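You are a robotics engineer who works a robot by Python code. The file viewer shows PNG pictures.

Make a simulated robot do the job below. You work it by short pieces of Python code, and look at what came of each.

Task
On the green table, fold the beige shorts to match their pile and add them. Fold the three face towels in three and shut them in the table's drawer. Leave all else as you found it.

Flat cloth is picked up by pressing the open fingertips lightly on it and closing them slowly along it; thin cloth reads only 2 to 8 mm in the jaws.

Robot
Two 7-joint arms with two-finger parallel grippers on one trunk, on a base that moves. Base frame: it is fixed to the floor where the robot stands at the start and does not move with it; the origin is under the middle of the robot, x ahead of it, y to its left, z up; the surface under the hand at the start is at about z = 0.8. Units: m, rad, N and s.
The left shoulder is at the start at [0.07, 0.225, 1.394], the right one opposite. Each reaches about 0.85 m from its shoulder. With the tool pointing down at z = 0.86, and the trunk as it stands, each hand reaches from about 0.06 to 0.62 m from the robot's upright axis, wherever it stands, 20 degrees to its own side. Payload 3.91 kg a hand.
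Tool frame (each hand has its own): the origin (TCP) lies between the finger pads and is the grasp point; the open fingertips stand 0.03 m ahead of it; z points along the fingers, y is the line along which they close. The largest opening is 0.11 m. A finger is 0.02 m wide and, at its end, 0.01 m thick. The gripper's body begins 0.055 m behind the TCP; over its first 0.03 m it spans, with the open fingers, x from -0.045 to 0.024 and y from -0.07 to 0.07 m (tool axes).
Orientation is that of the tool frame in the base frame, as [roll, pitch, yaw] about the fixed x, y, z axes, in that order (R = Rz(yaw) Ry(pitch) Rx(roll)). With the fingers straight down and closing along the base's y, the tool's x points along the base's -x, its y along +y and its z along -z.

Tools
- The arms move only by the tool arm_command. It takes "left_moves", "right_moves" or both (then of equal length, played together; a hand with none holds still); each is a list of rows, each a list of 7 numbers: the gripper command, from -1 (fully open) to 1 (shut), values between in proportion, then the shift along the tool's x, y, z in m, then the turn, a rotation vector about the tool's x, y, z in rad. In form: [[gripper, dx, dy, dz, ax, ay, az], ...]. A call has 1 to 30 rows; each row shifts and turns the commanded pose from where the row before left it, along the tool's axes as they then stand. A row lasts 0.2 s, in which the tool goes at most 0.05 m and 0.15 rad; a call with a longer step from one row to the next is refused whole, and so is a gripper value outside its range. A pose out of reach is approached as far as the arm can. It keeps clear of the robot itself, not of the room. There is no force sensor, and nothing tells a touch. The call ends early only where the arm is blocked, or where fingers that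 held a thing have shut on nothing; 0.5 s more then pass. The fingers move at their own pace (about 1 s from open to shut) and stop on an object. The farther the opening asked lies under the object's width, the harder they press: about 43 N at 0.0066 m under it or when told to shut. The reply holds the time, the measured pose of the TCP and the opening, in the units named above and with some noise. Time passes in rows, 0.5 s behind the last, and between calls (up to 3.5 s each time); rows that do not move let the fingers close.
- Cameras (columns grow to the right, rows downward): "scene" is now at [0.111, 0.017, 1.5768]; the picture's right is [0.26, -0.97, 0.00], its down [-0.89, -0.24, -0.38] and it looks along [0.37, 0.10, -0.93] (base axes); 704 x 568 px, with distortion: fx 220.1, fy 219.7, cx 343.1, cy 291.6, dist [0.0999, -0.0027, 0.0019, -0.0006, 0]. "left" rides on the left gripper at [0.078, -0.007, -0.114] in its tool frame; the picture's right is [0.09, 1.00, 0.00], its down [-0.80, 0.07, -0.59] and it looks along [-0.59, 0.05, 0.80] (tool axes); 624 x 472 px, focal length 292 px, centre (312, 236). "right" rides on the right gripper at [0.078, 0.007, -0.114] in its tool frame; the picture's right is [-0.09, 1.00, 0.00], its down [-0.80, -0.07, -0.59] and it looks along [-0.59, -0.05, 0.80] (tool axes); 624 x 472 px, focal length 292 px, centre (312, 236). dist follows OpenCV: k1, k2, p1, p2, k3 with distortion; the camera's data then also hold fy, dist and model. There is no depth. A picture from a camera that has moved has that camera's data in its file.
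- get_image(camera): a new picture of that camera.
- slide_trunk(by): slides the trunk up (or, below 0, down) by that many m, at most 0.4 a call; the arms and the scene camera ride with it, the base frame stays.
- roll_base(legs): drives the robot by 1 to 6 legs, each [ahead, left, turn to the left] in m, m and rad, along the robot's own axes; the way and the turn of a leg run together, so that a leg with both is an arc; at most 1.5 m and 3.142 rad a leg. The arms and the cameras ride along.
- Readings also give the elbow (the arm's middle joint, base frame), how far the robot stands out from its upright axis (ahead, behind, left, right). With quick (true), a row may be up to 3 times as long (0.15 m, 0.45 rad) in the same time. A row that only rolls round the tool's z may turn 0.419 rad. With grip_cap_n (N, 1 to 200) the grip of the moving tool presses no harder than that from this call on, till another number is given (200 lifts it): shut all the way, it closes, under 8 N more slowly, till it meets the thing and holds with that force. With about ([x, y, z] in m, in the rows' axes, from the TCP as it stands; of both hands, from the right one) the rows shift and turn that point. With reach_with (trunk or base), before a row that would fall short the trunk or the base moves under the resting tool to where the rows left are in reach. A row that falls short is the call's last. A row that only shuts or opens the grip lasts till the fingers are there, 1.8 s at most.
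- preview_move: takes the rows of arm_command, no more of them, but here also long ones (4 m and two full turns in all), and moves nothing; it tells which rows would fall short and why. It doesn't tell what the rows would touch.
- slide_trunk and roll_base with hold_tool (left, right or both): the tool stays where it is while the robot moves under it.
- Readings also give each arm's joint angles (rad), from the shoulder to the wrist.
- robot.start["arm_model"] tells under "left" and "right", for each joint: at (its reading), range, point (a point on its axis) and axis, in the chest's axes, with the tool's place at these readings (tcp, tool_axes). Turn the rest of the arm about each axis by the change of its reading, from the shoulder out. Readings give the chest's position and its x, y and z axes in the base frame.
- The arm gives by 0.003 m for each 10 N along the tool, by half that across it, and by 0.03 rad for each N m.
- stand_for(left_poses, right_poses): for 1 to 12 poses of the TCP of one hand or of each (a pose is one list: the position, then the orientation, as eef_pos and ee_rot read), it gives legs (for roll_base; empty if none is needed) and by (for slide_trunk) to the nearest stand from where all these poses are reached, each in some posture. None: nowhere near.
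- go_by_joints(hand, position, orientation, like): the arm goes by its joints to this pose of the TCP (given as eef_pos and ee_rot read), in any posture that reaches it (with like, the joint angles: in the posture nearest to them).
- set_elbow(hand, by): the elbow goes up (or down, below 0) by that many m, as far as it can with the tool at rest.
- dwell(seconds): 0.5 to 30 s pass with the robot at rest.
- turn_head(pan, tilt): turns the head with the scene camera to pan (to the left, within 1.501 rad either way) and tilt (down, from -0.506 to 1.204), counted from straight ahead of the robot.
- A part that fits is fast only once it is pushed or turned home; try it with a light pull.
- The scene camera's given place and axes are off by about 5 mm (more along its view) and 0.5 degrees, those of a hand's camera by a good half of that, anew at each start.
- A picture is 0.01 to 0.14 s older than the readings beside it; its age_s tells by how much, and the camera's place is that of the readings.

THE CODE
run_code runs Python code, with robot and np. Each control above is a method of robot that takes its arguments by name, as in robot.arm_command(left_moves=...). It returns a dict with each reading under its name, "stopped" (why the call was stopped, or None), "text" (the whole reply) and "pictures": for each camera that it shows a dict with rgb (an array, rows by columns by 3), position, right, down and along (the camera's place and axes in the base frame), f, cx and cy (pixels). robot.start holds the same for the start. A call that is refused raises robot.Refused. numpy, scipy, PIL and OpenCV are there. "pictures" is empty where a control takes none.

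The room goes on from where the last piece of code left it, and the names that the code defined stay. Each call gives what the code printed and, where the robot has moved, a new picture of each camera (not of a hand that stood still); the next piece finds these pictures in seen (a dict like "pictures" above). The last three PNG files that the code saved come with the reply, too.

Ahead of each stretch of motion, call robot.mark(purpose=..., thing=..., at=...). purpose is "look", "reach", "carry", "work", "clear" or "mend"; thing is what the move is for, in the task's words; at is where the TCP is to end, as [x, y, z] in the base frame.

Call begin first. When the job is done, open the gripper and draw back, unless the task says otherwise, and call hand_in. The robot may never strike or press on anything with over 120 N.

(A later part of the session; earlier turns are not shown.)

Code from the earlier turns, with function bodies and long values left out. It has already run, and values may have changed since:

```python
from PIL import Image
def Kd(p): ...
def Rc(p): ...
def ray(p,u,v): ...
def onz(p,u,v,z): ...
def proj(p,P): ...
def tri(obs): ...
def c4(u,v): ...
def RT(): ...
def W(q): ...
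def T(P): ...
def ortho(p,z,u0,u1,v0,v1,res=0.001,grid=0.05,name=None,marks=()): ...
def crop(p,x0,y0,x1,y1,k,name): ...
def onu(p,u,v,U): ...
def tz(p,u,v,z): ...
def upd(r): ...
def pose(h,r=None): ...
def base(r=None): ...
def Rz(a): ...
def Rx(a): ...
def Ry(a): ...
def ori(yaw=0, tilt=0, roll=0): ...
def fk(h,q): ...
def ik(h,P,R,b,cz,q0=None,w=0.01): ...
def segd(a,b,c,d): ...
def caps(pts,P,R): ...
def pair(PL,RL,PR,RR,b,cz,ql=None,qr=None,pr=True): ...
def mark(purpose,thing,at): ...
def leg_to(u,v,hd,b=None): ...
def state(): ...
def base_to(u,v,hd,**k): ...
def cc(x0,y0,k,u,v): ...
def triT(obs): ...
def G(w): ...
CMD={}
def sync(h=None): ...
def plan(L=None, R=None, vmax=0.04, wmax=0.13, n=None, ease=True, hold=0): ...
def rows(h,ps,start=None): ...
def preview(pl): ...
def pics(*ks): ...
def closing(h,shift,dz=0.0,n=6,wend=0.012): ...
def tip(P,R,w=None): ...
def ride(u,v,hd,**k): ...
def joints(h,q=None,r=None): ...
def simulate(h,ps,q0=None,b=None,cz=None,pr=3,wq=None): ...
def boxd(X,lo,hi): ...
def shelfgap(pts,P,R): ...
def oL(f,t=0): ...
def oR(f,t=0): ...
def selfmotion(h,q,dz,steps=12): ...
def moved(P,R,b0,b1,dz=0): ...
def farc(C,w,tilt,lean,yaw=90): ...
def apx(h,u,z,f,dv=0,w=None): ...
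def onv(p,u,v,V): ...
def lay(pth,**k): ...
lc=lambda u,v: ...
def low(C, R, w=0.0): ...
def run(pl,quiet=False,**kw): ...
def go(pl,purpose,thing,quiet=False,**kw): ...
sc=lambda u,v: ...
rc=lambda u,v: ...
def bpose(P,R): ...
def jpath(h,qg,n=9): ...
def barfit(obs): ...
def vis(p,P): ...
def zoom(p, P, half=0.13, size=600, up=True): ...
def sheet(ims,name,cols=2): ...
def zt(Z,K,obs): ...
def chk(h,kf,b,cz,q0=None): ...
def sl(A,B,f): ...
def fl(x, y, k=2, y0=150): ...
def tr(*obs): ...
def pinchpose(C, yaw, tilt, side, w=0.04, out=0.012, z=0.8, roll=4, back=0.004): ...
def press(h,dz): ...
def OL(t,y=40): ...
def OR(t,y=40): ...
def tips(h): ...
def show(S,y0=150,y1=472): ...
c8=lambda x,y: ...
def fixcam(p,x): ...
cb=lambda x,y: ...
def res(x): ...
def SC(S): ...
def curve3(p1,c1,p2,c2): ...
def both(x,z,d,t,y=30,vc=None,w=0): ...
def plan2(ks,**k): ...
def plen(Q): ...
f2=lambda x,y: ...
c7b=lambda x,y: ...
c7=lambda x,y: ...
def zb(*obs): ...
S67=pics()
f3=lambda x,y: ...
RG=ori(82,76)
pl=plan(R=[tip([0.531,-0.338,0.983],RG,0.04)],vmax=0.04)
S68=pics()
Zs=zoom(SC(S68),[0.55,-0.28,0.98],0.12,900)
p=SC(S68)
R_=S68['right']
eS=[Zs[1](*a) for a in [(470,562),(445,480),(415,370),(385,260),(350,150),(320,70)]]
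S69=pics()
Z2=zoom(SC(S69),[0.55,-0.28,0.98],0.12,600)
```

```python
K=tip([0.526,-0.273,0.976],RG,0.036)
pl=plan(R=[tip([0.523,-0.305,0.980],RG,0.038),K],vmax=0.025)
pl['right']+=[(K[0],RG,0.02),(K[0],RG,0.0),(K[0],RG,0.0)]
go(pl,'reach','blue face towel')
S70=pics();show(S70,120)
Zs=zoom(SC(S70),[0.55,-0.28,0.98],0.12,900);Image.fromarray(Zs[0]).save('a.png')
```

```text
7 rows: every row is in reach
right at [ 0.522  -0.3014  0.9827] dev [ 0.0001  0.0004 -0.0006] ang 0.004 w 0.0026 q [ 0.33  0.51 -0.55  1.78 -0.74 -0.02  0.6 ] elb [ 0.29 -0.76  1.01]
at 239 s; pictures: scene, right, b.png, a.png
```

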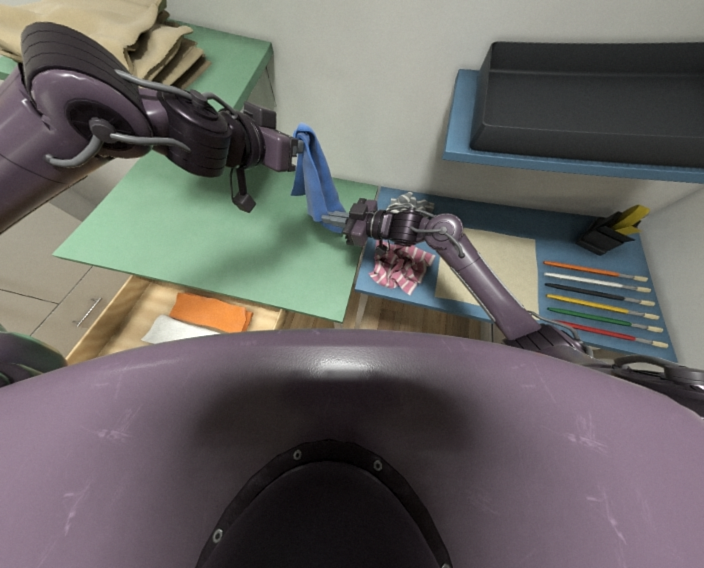

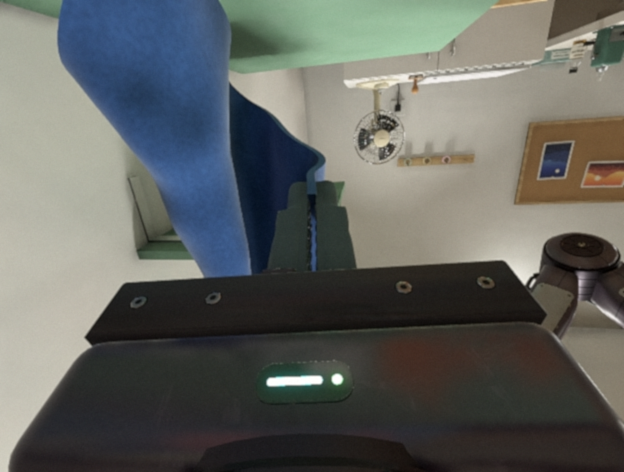

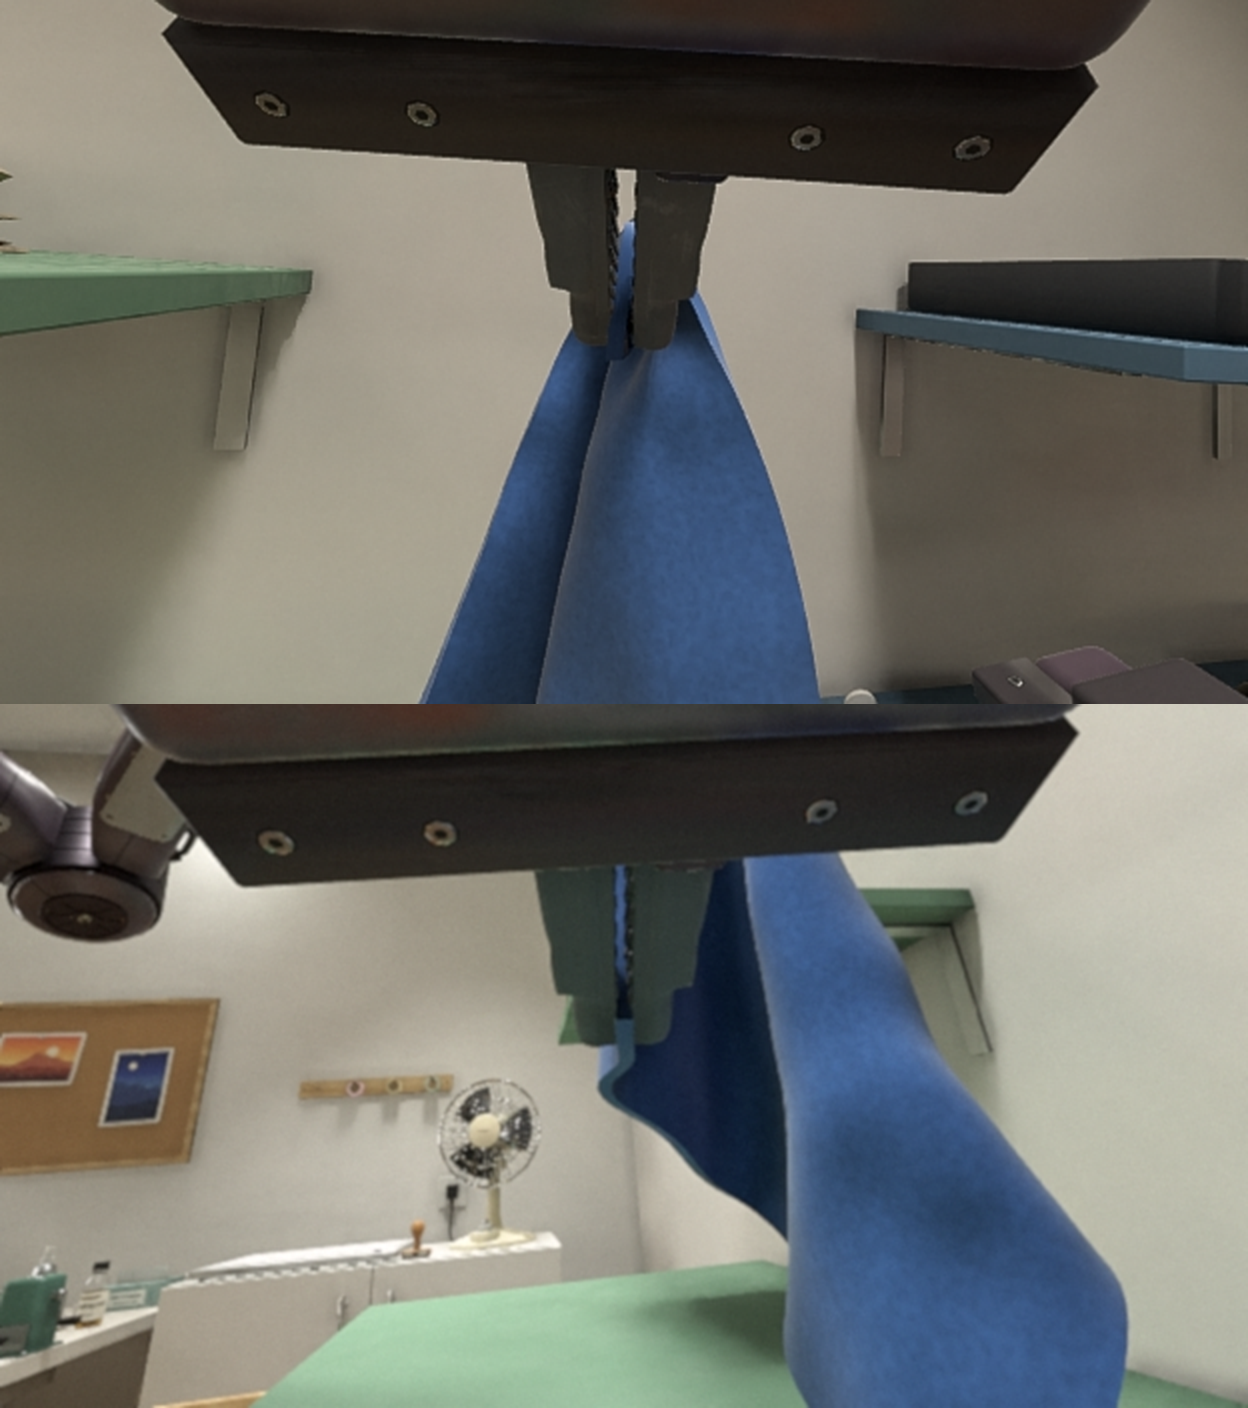

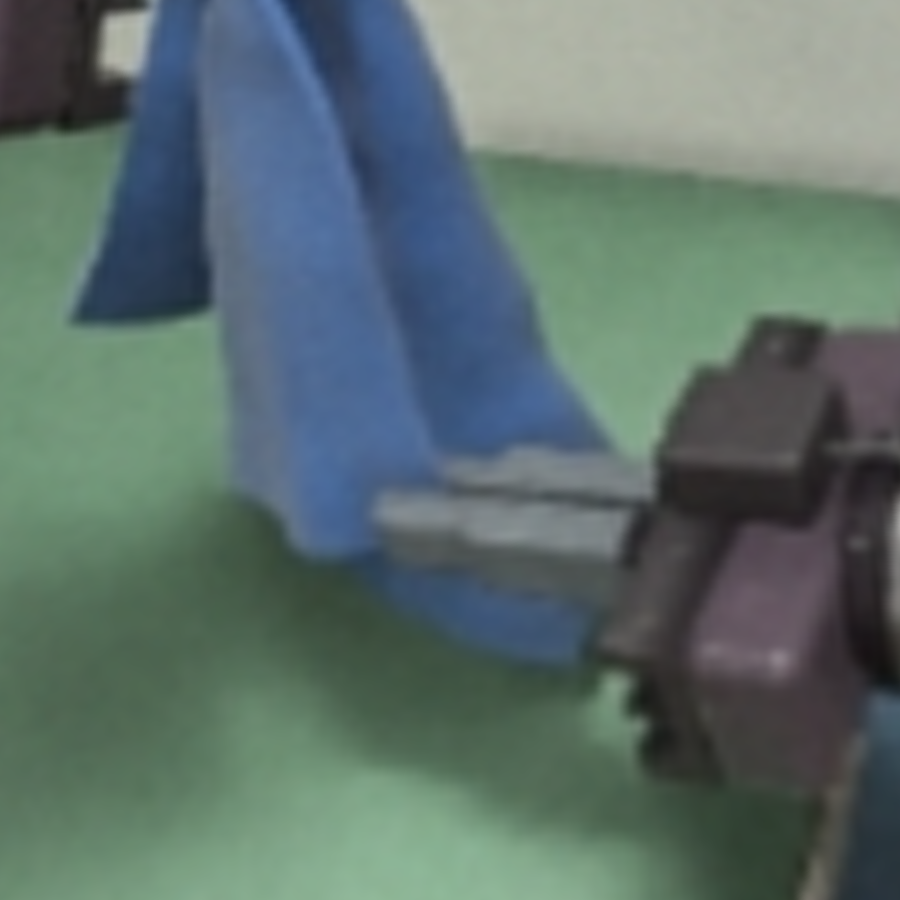

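```python
hd=14
RRf=Rz(hd)@oR(42,12);RLf=Rz(hd)@OL(48,35)
pl=plan(L=[tip([0.54,-0.205,1.122],sl(CMD['left'][1],RLf,.5),0),tip([0.515,-0.185,1.105],RLf,0)],
        R=[tip([0.54,-0.335,1.035],sl(CMD['right'][1],RRf,.5),0),tip([0.567,-0.366,1.105],RRf,0)],vmax=0.035)
o=simulate('left',pl['left']);o2=simulate('right',pl['right'])
assert min(shelfgap(x[3],x[4],x[5]) for x in o)>0.045
go(pl,'carry','blue face towel')
S71=pics();show(S71,220)
Zs=zoom(SC(S71),[0.56,-0.28,0.98],0.2,900);Image.fromarray(Zs[0]).save('a.png')
```

```text
0 [ 0.53 -0.22  1.15] q [ 1.21  0.99 -0.99  2.16 -0.98 -0.5   1.91] e 0.000 0.00 elb [0.15 0.06 1.2 ] j5 [ 0.34 -0.13  1.29] j6 [ 0.37 -0.17  1.25] shelf gap 0.109
3 [ 0.52 -0.2   1.14] q [ 1.22  1.03 -0.98  2.15 -1.03 -0.41  1.9 ] e 0.000 0.00 elb [0.14 0.07 1.21] j5 [ 0.33 -0.12  1.3 ] j6 [ 0.37 -0.16  1.25] shelf gap 0.102
6 [ 0.51 -0.19  1.14] q [ 1.22  1.07 -0.97  2.15 -1.07 -0.33  1.88] e 0.000 0.00 elb [0.13 0.07 1.21] j5 [ 0.33 -0.1   1.31] j6 [ 0.37 -0.14  1.26] shelf gap 0.097
9 [ 0.5  -0.18  1.13] q [ 1.22  1.12 -0.96  2.16 -1.09 -0.26  1.85] e 0.000 0.00 elb [0.11 0.08 1.21] j5 [ 0.32 -0.09  1.3 ] j6 [ 0.36 -0.13  1.25] shelf gap 0.095
10 [ 0.49 -0.18  1.13] q [ 1.21  1.13 -0.96  2.16 -1.09 -0.25  1.85] e 0.000 0.00 elb [0.11 0.08 1.21] j5 [ 0.32 -0.09  1.3 ] j6 [ 0.36 -0.13  1.25] shelf gap 0.095
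0 [ 0.52 -0.31  0.99] q [ 0.36  0.54 -0.55  1.8  -0.77 -0.06  0.62] e 0.000 0.00 elb [ 0.29 -0.76  1.01] j5 [ 0.49 -0.56  1.06] j6 [ 0.49 -0.49  1.05] shelf gap 0.238
3 [ 0.53 -0.35  1.03] q [ 0.53  0.67 -0.56  2.   -0.97 -0.35  0.72] e 0.000 0.00 elb [ 0.33 -0.79  1.05] j5 [ 0.48 -0.57  1.16] j6 [ 0.48 -0.5   1.13] shelf gap 0.261
6 [ 0.54 -0.37  1.08] q [ 0.84  0.64 -0.66  2.06 -1.33 -0.59  0.91] e 0.000 0.00 elb [ 0.38 -0.77  1.1 ] j5 [ 0.47 -0.54  1.25] j6 [ 0.46 -0.48  1.21] shelf gap 0.276
9 [ 0.55 -0.38  1.12] q [ 1.46  0.66 -1.18  2.04 -1.45 -0.55  1.18] e 0.000 0.00 elb [ 0.43 -0.75  1.23] j5 [ 0.44 -0.48  1.33] j6 [ 0.44 -0.45  1.26] shelf gap 0.289
10 [ 0.55 -0.38  1.13] q [ 1.55  0.65 -1.27  2.04 -1.45 -0.53  1.21] e 0.000 0.00 elb [ 0.43 -0.75  1.26] j5 [ 0.43 -0.47  1.33] j6 [ 0.44 -0.45  1.26] shelf gap 0.290
11 rows: every row is in reach
left at [ 0.4942 -0.1774  1.1246] dev [-0.     -0.0004 -0.0005] ang 0.004 w 0.0045 q [ 1.2   1.15 -0.95  2.19 -1.09 -0.25  1.85] elb [0.1  0.07 1.22]
right at [ 0.5493 -0.3764  1.1264] dev [-0.0002  0.0004 -0.0004] ang 0.000 w 0.0026 q [ 1.56  0.64 -1.26  2.06 -1.47 -0.54  1.24] elb [ 0.44 -0.75  1.26]
at 243 s; pictures: scene, right, left, b.png, a.png
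```

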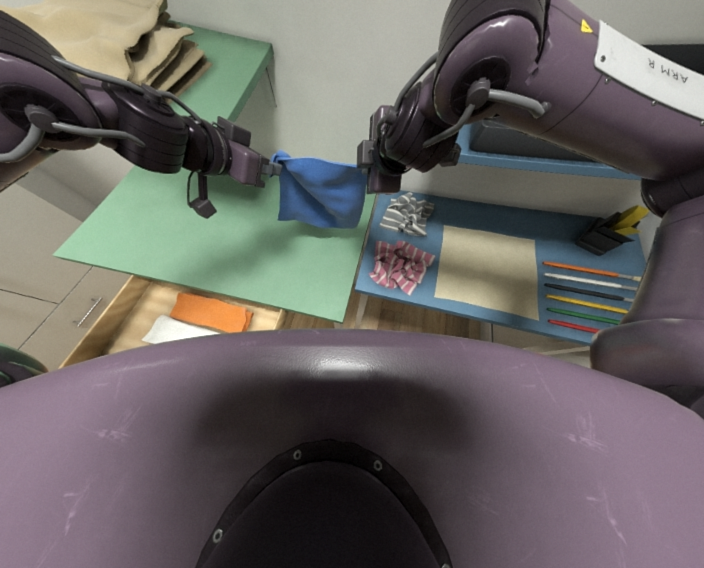

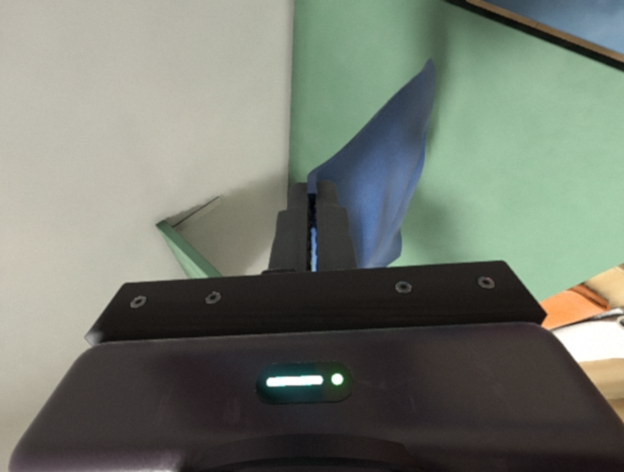

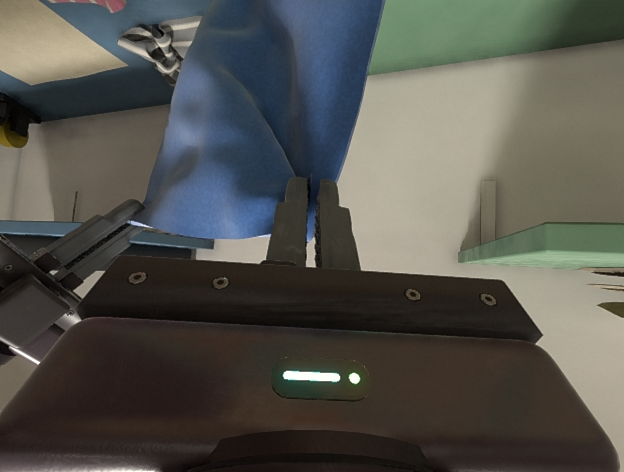

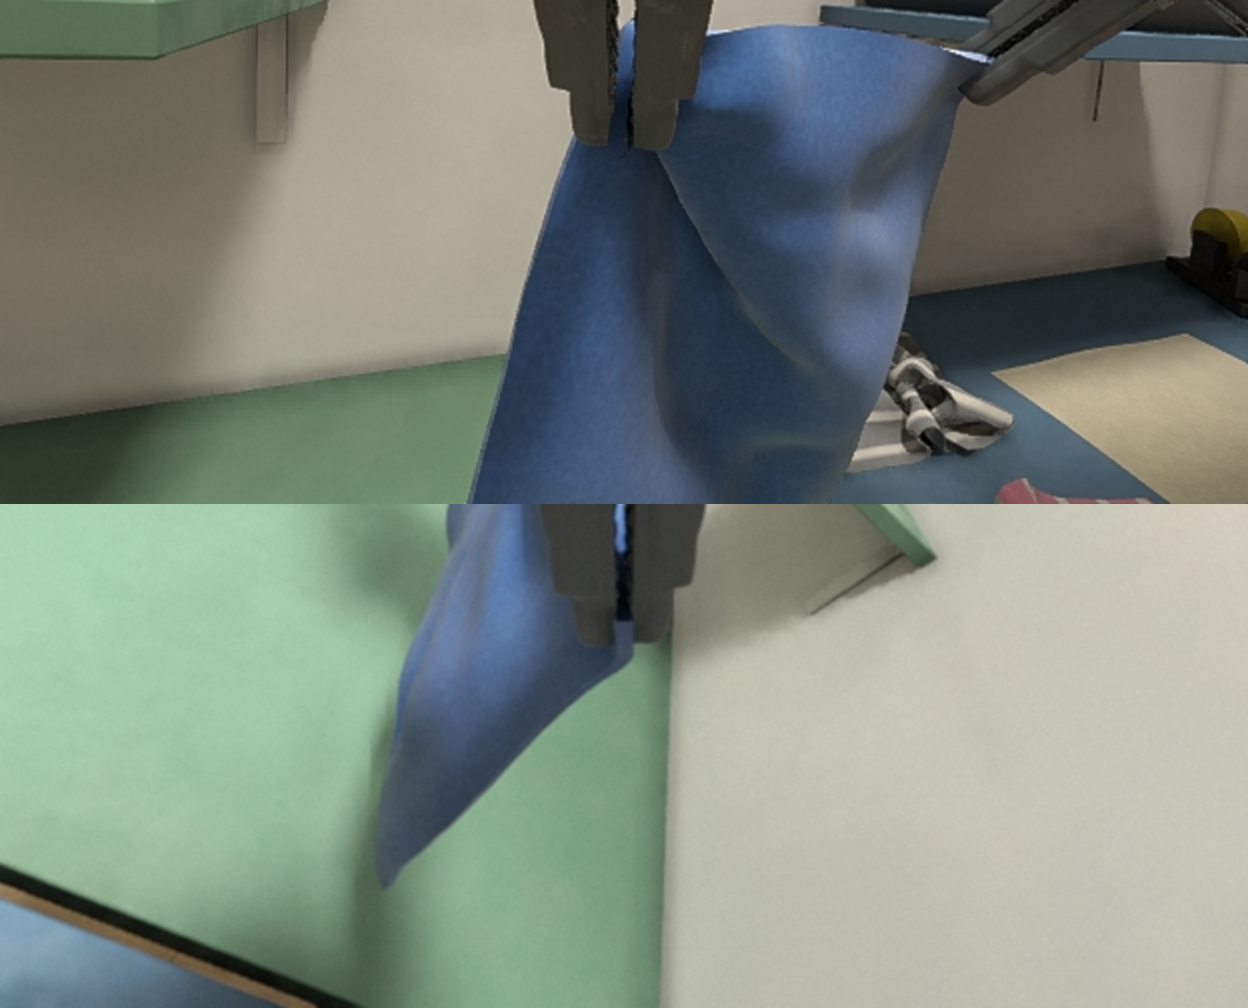

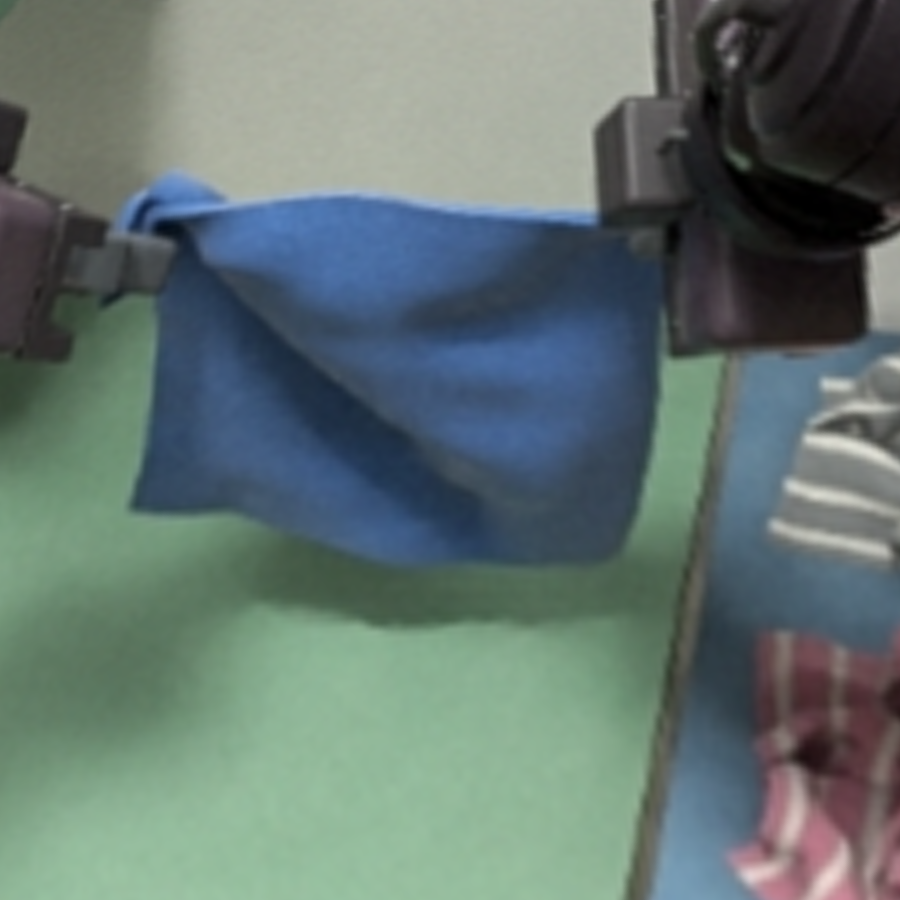

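```python
b=base();l1=leg_to(-0.25,-0.41,14,b);l2=leg_to(-0.39,0.10,0,np.array([-0.25,-0.41,np.radians(14)]))
mark('carry','blue face towel',[0.14,0.05,1.126])
r=upd(robot.roll_base(legs=[l1,l2]));sync();print(r['stopped'],[l for l in r['text'].split('\n') if 'bump' in l or 'slow' in l]);state()
print(tips('left'),tips('right'))
VC=0.115
def bb(x,z,d,tl,yl,fr,tr_=10,dzl=0,dxl=0,w=0,wr=None):
    return tip([x+dxl,VC+d/2,z+dzl],OL(tl,yl),w),tip([x,VC-d/2,z],oR(fr,tr_),w if wr is None else wr)
pl=plan2([bb(0.115,1.04,0.20,36,42,34,dzl=-0.008,dxl=-0.005),bb(0.088,0.975,0.208,18,48,24,dzl=-0.015,dxl=-0.012)],vmax=0.035)
preview(pl);o=simulate('left',pl['left']);o2=simulate('right',pl['right'])
```

```text
None []
t 247.9 stopped None base [-0.392  0.1  ] 0.2 chest z 1.2549
  left [0.1253 0.255  1.1246] zax [ 0.61 -0.43 -0.67] yax [0.58 0.82 0.  ] w 0.0045 q [ 1.2   1.15 -0.95  2.19 -1.09 -0.25  1.85] elb [-0.19  0.59  1.22]
  right [0.1304 0.0482 1.1265] zax [ 0.65  0.21 -0.73] yax [-0.74 -0.01 -0.67] w 0.0026 q [ 1.56  0.64 -1.26  2.06 -1.47 -0.54  1.24] elb [-0.07 -0.29  1.26]
[0.1436 0.2422 1.1046] [0.15   0.0544 1.1047]
7 rows: every row is in reach
0 [0.12 0.25 1.11] q [ 1.19  1.12 -0.97  2.17 -1.1  -0.25  1.83] e 0.000 0.00 elb [-0.18  0.59  1.21] j5 [-0.02  0.37  1.3 ] j6 [0.01 0.33 1.24] shelf gap 0.404
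3 [0.09 0.23 1.03] q [ 1.2   0.96 -1.1   2.09 -1.28 -0.26  1.8 ] e 0.000 0.00 elb [-0.15  0.56  1.2 ] j5 [0.01 0.33 1.26] j6 [0.02 0.29 1.2 ] shelf gap 0.433
6 [0.07 0.23 0.99] q [ 1.24  0.82 -1.22  1.98 -1.45 -0.24  1.8 ] e 0.000 0.00 elb [-0.11  0.54  1.19] j5 [0.03 0.3  1.24] j6 [0.03 0.27 1.17] shelf gap 0.438
0 [0.12 0.04 1.11] q [ 1.55  0.68 -1.29  2.07 -1.45 -0.53  1.22] e 0.000 0.00 elb [-0.07 -0.29  1.25] j5 [-0.01 -0.02  1.33] j6 [0.   0.   1.26] shelf gap 0.399
3 [0.09 0.01 1.04] q [ 1.43  0.78 -1.34  2.13 -1.41 -0.48  1.21] e 0.000 0.00 elb [-0.09 -0.32  1.23] j5 [-0.01 -0.05  1.28] j6 [-0.01 -0.03  1.21] shelf gap 0.435
6 [0.08 0.01 1.  ] q [ 1.37  0.78 -1.38  2.09 -1.38 -0.44  1.18] e 0.000 0.00 elb [-0.1  -0.32  1.21] j5 [ 0.   -0.05  1.24] j6 [-0.   -0.03  1.17] shelf gap 0.439
at 248 s; pictures: scene, right, left
```

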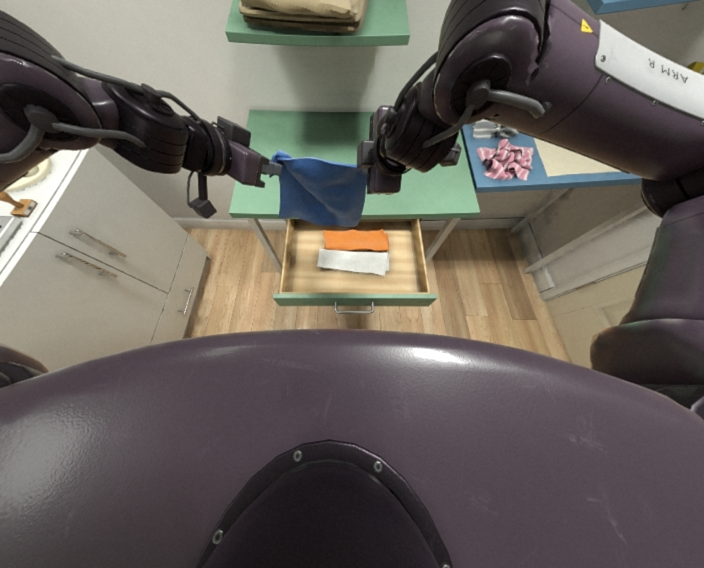

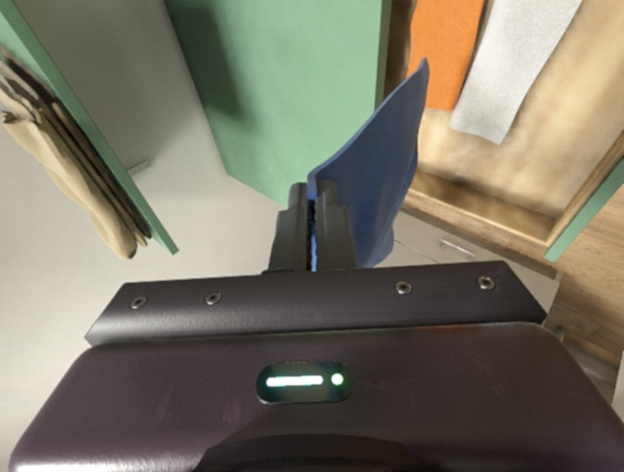

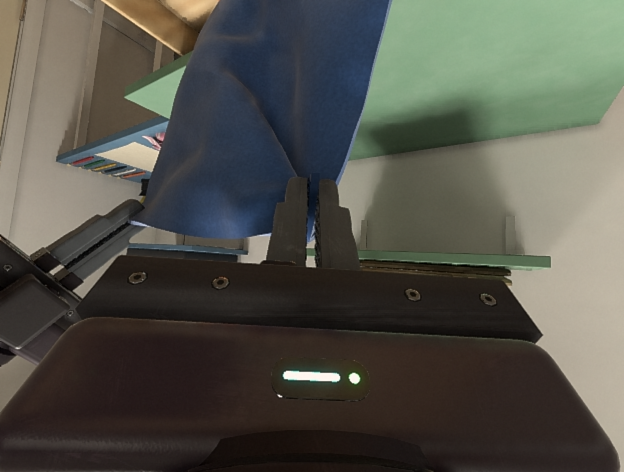

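```python
pl=plan2([bb(0.115,1.04,0.197,36,42,34,dzl=-0.008,dxl=-0.005),bb(0.088,0.98,0.204,18,48,24,dzl=-0.015,dxl=-0.012)],vmax=0.035)
go(pl,'carry','blue face towel')
S72=pics();show(S72,220);crop(S72['scene'],255,170,425,330,7,'a.png')
```

```text
7 rows: every row is in reach
left at [0.0698 0.2226 0.9938] dev [ 0.     -0.0013  0.0003] ang 0.004 w 0.0045 q [ 1.37  0.85 -1.36  2.02 -1.38 -0.18  1.84] elb [-0.11  0.54  1.22]
right at [0.0753 0.0075 1.0058] dev [-0.0006 -0.0003 -0.0012] ang 0.007 w 0.0026 q [ 1.6   0.78 -1.62  2.13 -1.25 -0.37  1.26] elb [-0.09 -0.32  1.26]
at 253 s; pictures: scene, right, left, b.png, a.png
```

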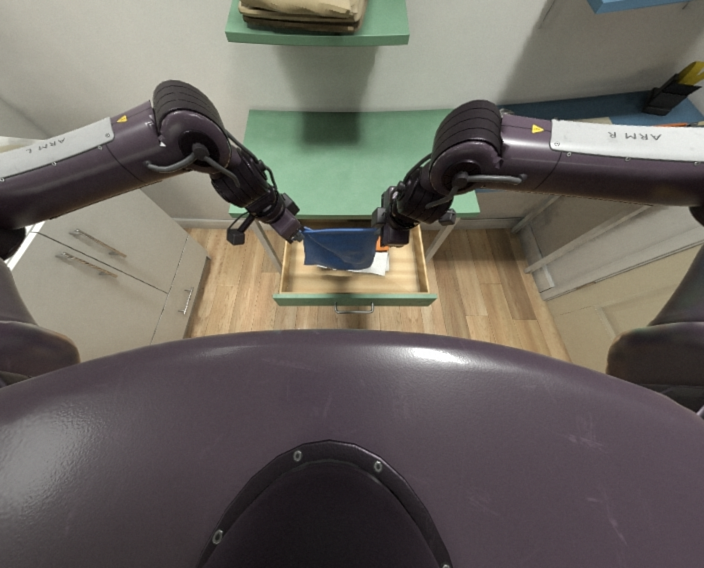

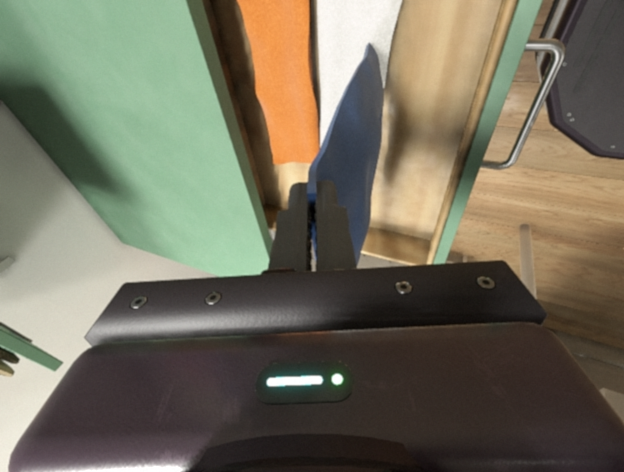

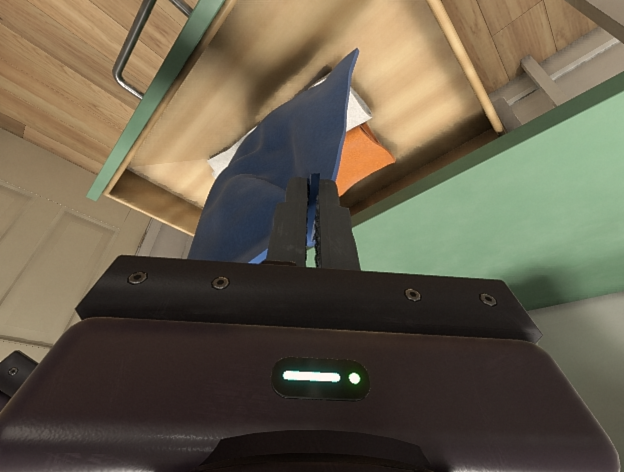

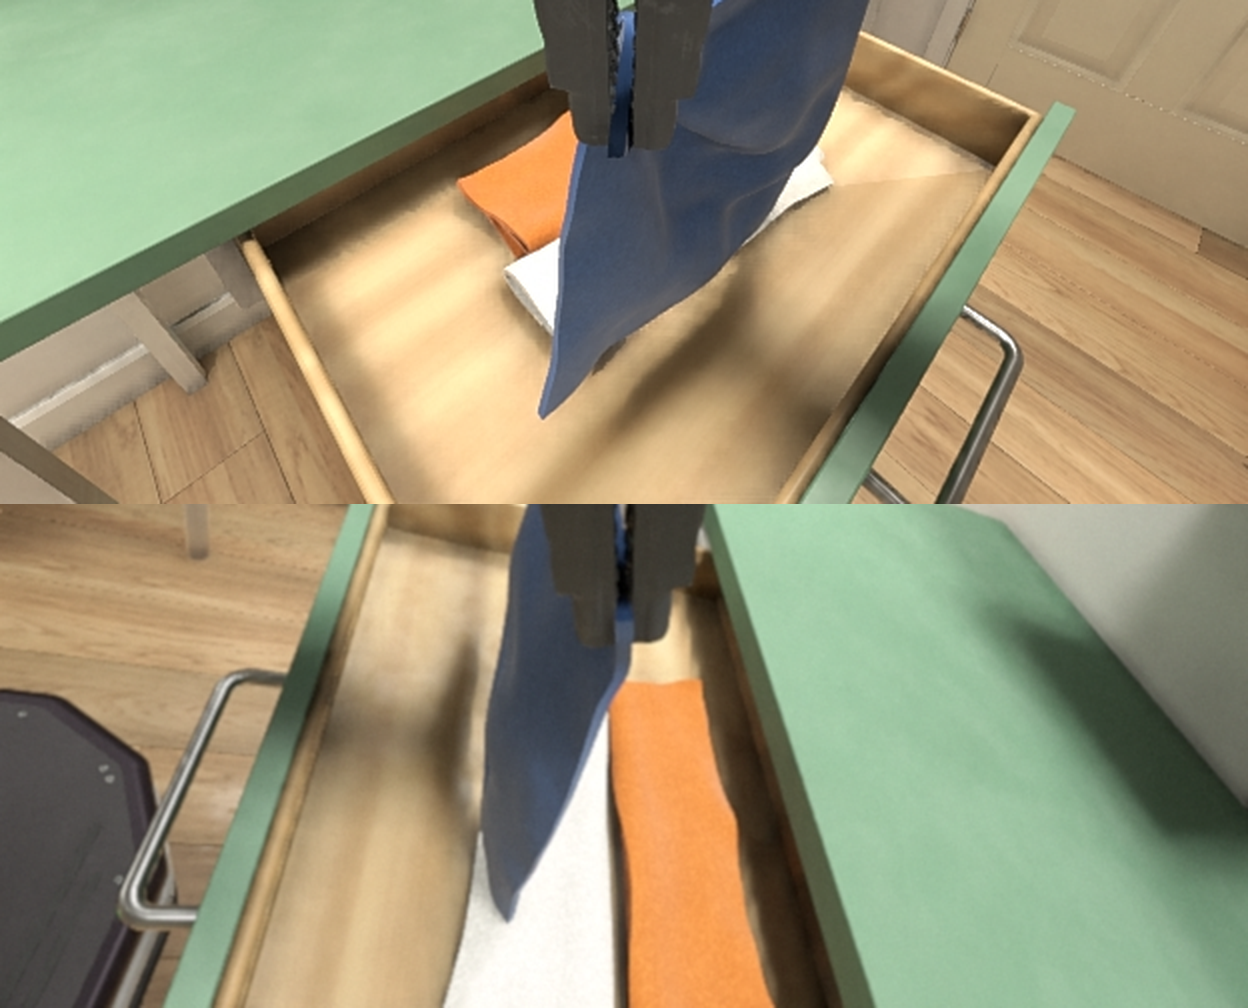

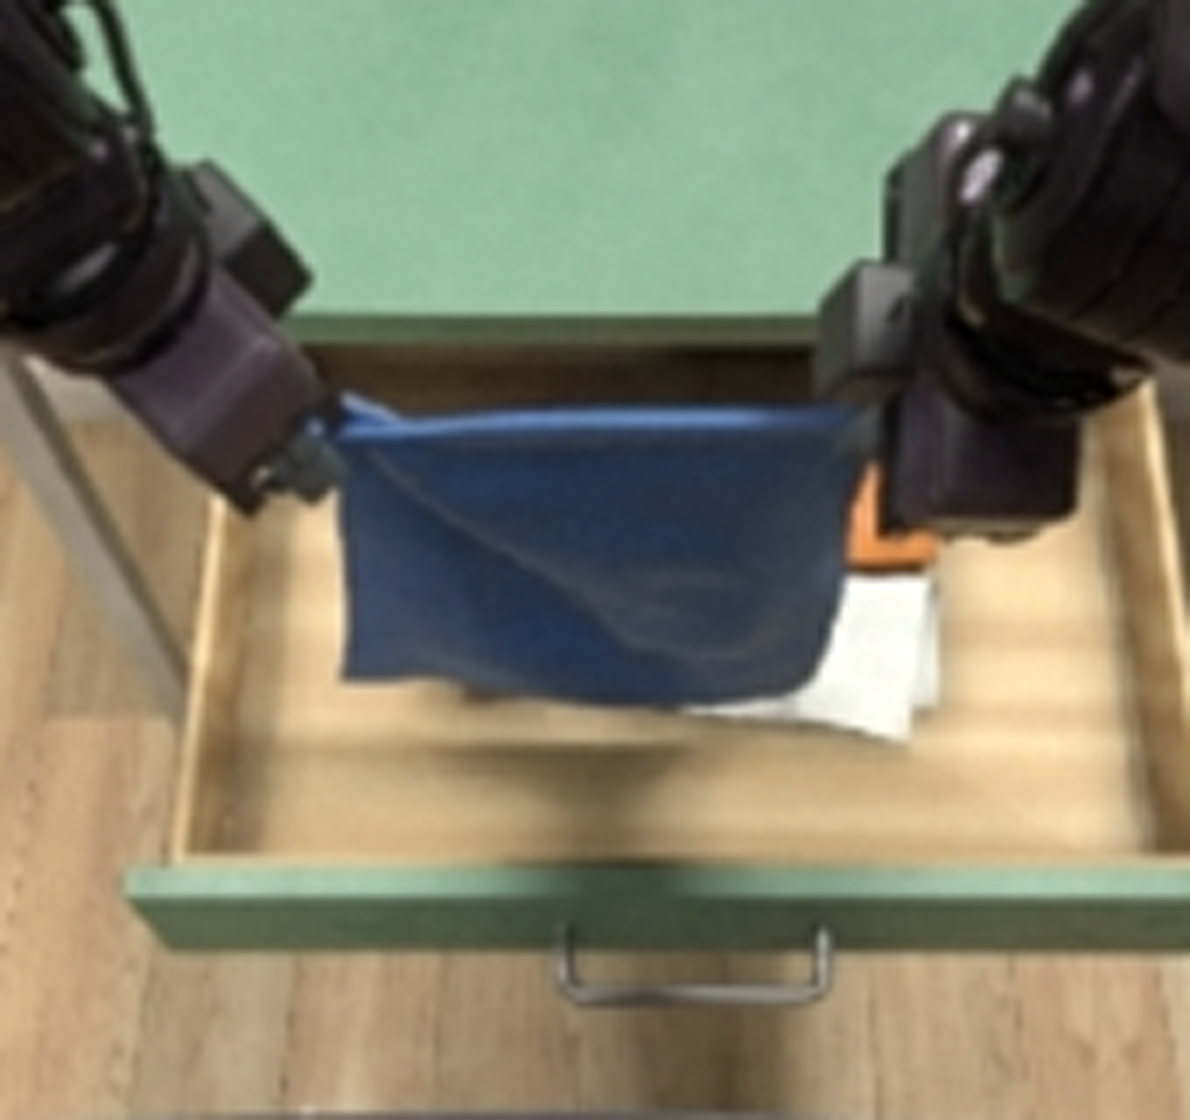

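```python
p=SC(S72);L_,R_=S72['left'],S72['right'];print(tips('left'),tips('right'))
print('BL',tr((L_,*f2(541,416)),(p,*c7(343,680))))
eS=[c7(*a) for a in [(850,470),(845,550),(838,610),(825,660),(808,685),(760,698),(700,705)]]
print('BR',curve3(R_,[f2(510,920)],p,eS).round(3))
print('right edge',curve3(R_,[f2(*a) for a in [(628,660),(605,715),(575,780),(545,845)]],p,[c7(*a) for a in [(866,440),(852,480),(845,550),(838,610),(825,660),(808,685)]]).round(3))
eL=[f2(*a) for a in [(575,385),(610,348),(660,315),(715,278),(770,215)]]
print('bottom',curve3(L_,eL,p,[c7(*a) for a in [(343,680),(420,677),(480,690),(560,703),(650,707),(740,702),(808,685)]]).round(3))
print('left edge',curve3(L_,[f2(*a) for a in [(578,150),(565,210),(558,280),(553,350)]],p,[c7(*a) for a in [(335,420),(338,480),(342,550),(349,620),(343,680)]]).round(3))
print('white near edge',[tz(L_,*f2(*a),0.72).round(3) for a in [(833,183),(780,215)]],[tz(R_,*f2(*a),0.72).round(3) for a in [(478,835),(465,920),(445,1000)]])
print('front inner',[tz(R_,*f2(*a),0.766).round(3) for a in [(385,520),(300,780),(235,1000)]])
```

```text
[0.076  0.2158 0.9652] [0.0874 0.0129 0.9789]
BL (array([0.0976, 0.2415, 0.7682]), array([0.0012, 0.0012]))
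BR [[ 0.119 -0.005  0.762  0.   ]]
right edge [[ 0.094  0.007  0.967  0.   ]
 [ 0.1    0.007  0.937  0.   ]
 [ 0.104  0.004  0.898  0.   ]
 [ 0.109 -0.001  0.849  0.   ]]
bottom [[0.1   0.219 0.764 0.   ]
 [0.113 0.183 0.73  0.   ]
 [0.108 0.146 0.728 0.   ]
 [0.093 0.115 0.751 0.   ]
 [0.101 0.043 0.739 0.   ]]
left edge [[0.097 0.215 0.932 0.   ]
 [0.1   0.22  0.902 0.   ]
 [0.1   0.225 0.863 0.   ]
 [0.099 0.231 0.817 0.   ]]
white near edge [array([ 0.091, -0.033,  0.72 ]), array([0.102, 0.023, 0.72 ])] [array([0.108, 0.05 , 0.72 ]), array([0.105, 0.006, 0.72 ]), array([ 0.099, -0.029,  0.72 ])]
front inner [array([0.009, 0.251, 0.766]), array([0.007, 0.053, 0.766]), array([ 0.009, -0.034,  0.766])]
at 253 s; pictures: none, as the robot has not moved
```

```python
D=0.203
pl=plan2([bb(0.078,0.938,D,18,48,22,dzl=-0.018,dxl=-0.002),bb(0.05,0.901,D,19,47,22,dzl=-0.018,dxl=-0.003),bb(0.013,0.858,D,20,46,22,dzl=-0.017,dxl=-0.004)],vmax=0.025)
go(pl,'work','blue face towel')
S73=pics();show(S73,220);crop(S73['scene'],255,170,425,330,7,'a.png')
```

```text
8 rows: every row is in reach
left at [0.0009 0.2223 0.8689] dev [-0.0009 -0.0015 -0.0003] ang 0.010 w 0.0045 q [ 1.13  0.95 -1.59  2.12 -1.   -0.5   1.72] elb [-0.15  0.56  1.17]
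right at [0.0007 0.0086 0.885 ] dev [-0.0012  0.0003 -0.0004] ang 0.009 w 0.0026 q [ 1.34  0.81 -1.82  2.19 -0.98 -0.68  1.15] elb [-0.1  -0.33  1.2 ]
at 257 s; pictures: scene, right, left, b.png, a.png
```

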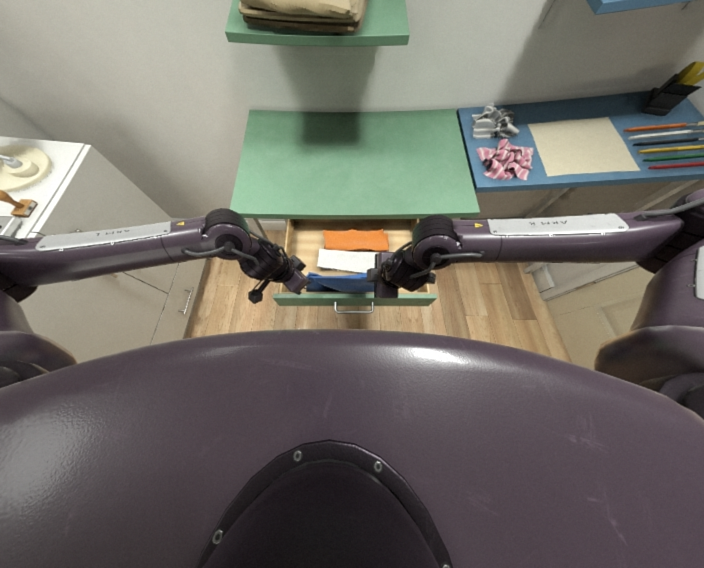

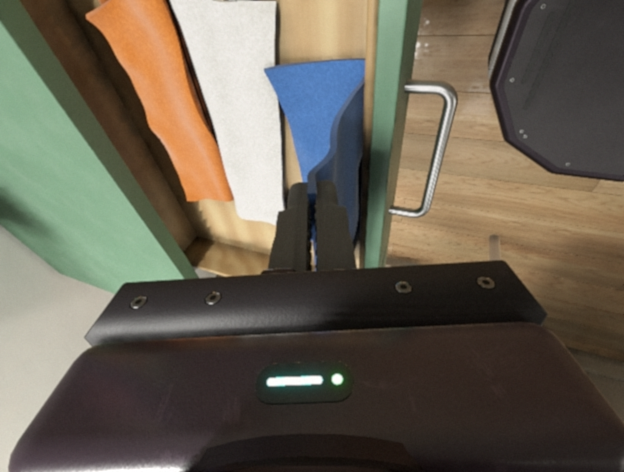

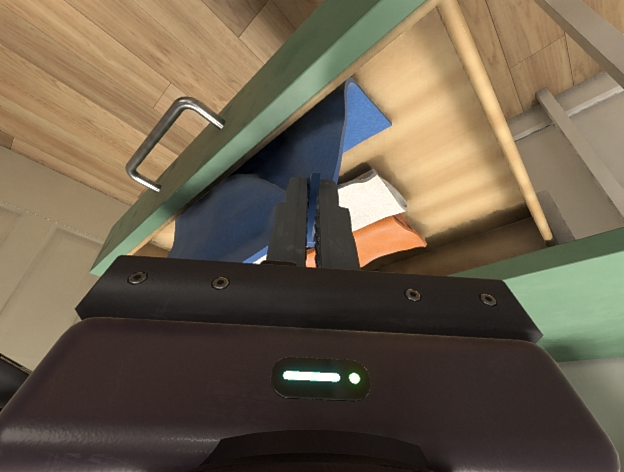

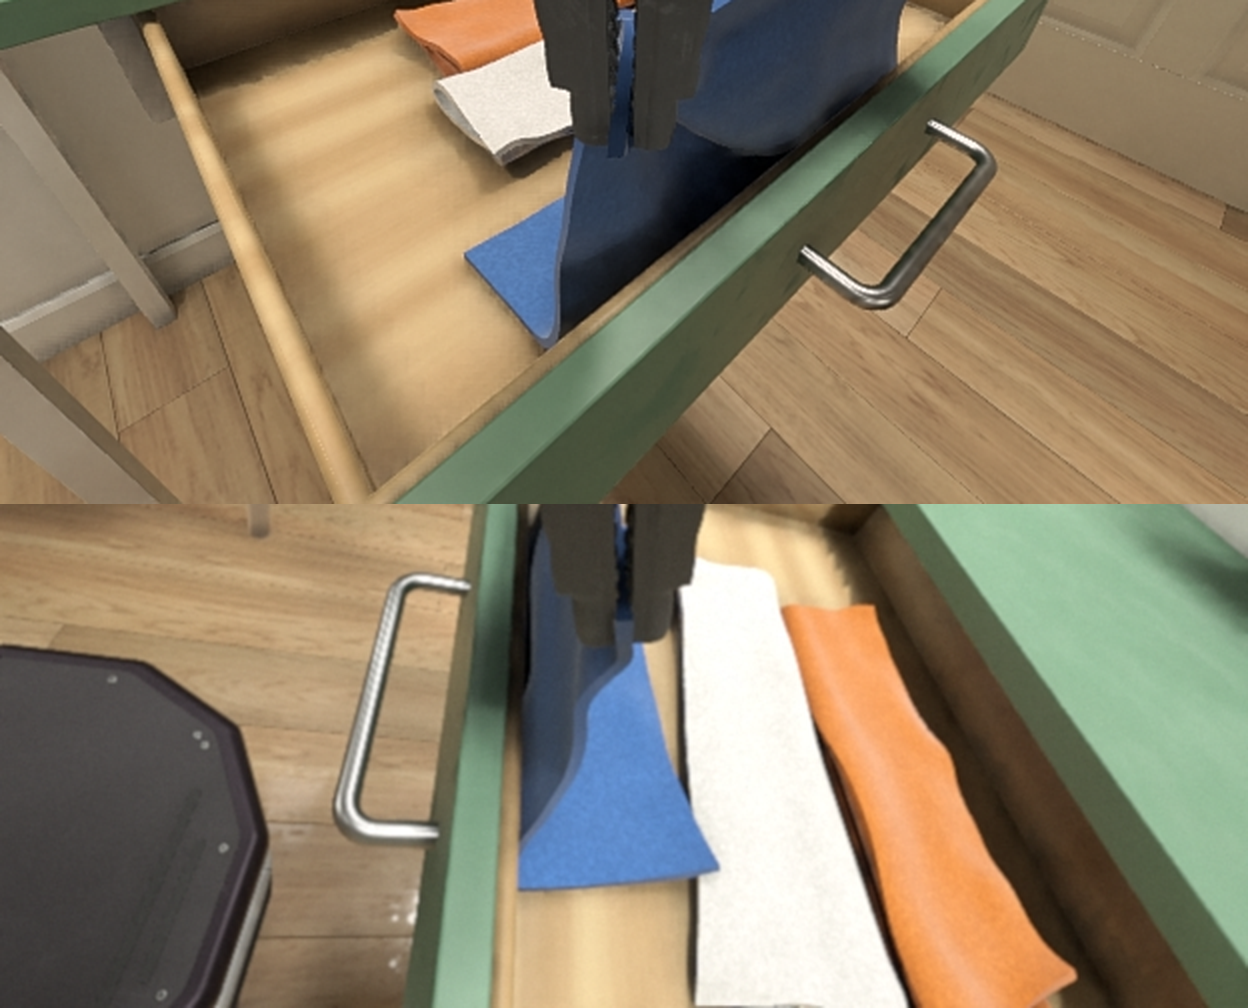

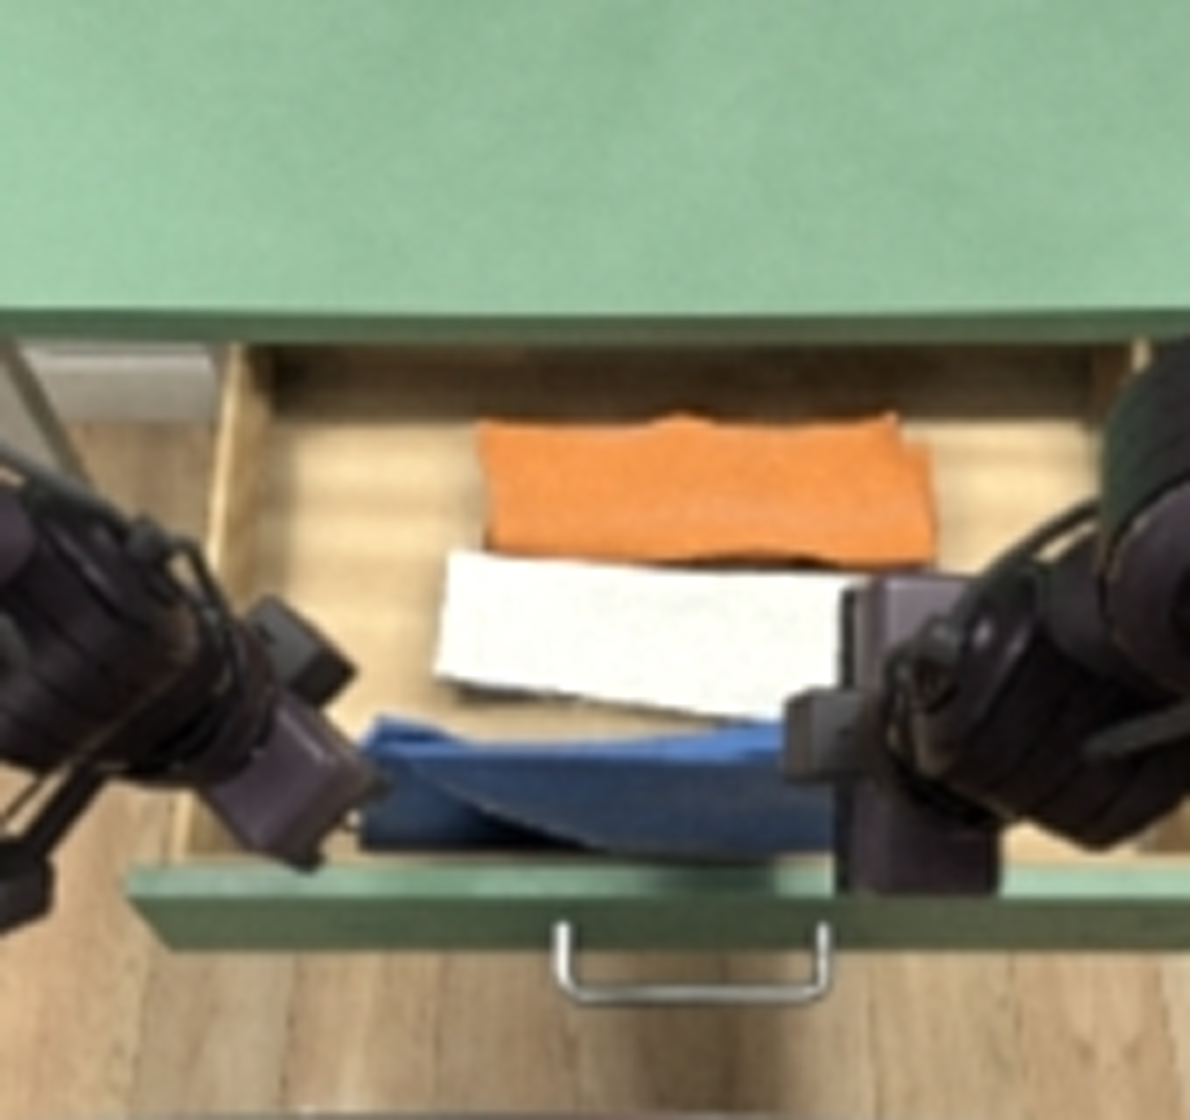

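```python
p=SC(S73);L_,R_=S73['left'],S73['right'];print(tips('left'),tips('right'))
print('free L',tz(L_,*f2(466,256),0.704).round(3),'edge',tz(L_,*f2(560,198),0.704).round(3),'bend L',tz(L_,*f2(548,344),0.708).round(3))
print('free R',tz(R_,*f2(719,868),0.722).round(3),'edge',[tz(R_,*f2(*a),z).round(3) for a,z in [((690,800),0.715),((665,740),0.708),((642,645),0.705)]],'bend R',tz(R_,*f2(520,888),0.708).round(3))
print('right edge',[onv(R_,*f2(*a),v).round(3) for a,v in [((628,660),0.007),((590,700),0.004),((575,760),0.0),((550,810),-0.004),((522,850),-0.006)]])
print('white top edge',[tz(R_,*f2(*a),0.72).round(3) for a in [(682,590),(688,740),(697,1000)]])
```

```text
[0.0079 0.2151 0.8406] [0.0118 0.0141 0.8577]
free L [0.091 0.237 0.704] edge [0.09  0.182 0.704] bend L [0.03  0.233 0.708]
free R [ 0.11  -0.004  0.722] edge [array([0.105, 0.029, 0.715]), array([0.1  , 0.064, 0.708]), array([0.095, 0.129, 0.705])] bend R [ 0.022 -0.009  0.708]
right edge [array([0.017, 0.007, 0.847]), array([0.012, 0.004, 0.829]), array([0.016, 0.   , 0.801]), array([ 0.017, -0.004,  0.772]), array([ 0.015, -0.006,  0.74 ])]
white top edge [array([0.123, 0.168, 0.72 ]), array([0.107, 0.058, 0.72 ]), array([ 0.09, -0.05,  0.72])]
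at 257 s; pictures: none, as the robot has not moved
```

```python
pl=plan2([bb(0.03,0.858,0.200,20,46,22,dzl=-0.034,dxl=-0.016),bb(0.068,0.828,0.199,19,46,18,dzl=-0.038,dxl=-0.021),bb(0.106,0.794,0.199,18,46,14,dzl=-0.034,dxl=-0.024)],vmax=0.025)
go(pl,'work','blue face towel')
S74=pics();show(S74,220);crop(S74['scene'],255,170,425,330,7,'a.png')
```

```text
7 rows: every row is in reach
left at [0.0755 0.2201 0.7889] dev [-0.0001 -0.0011  0.0004] ang 0.005 w 0.0045 q [ 1.05  0.75 -1.61  1.69 -0.85 -0.42  1.48] elb [-0.12  0.52  1.14]
right at [0.0979 0.0099 0.8214] dev [-0.0009 -0.0004 -0.0013] ang 0.007 w 0.0026 q [ 1.28  0.63 -1.79  1.68 -0.9  -0.39  0.9 ] elb [-0.08 -0.29  1.18]
at 259 s; pictures: scene, right, left, b.png, a.png
```

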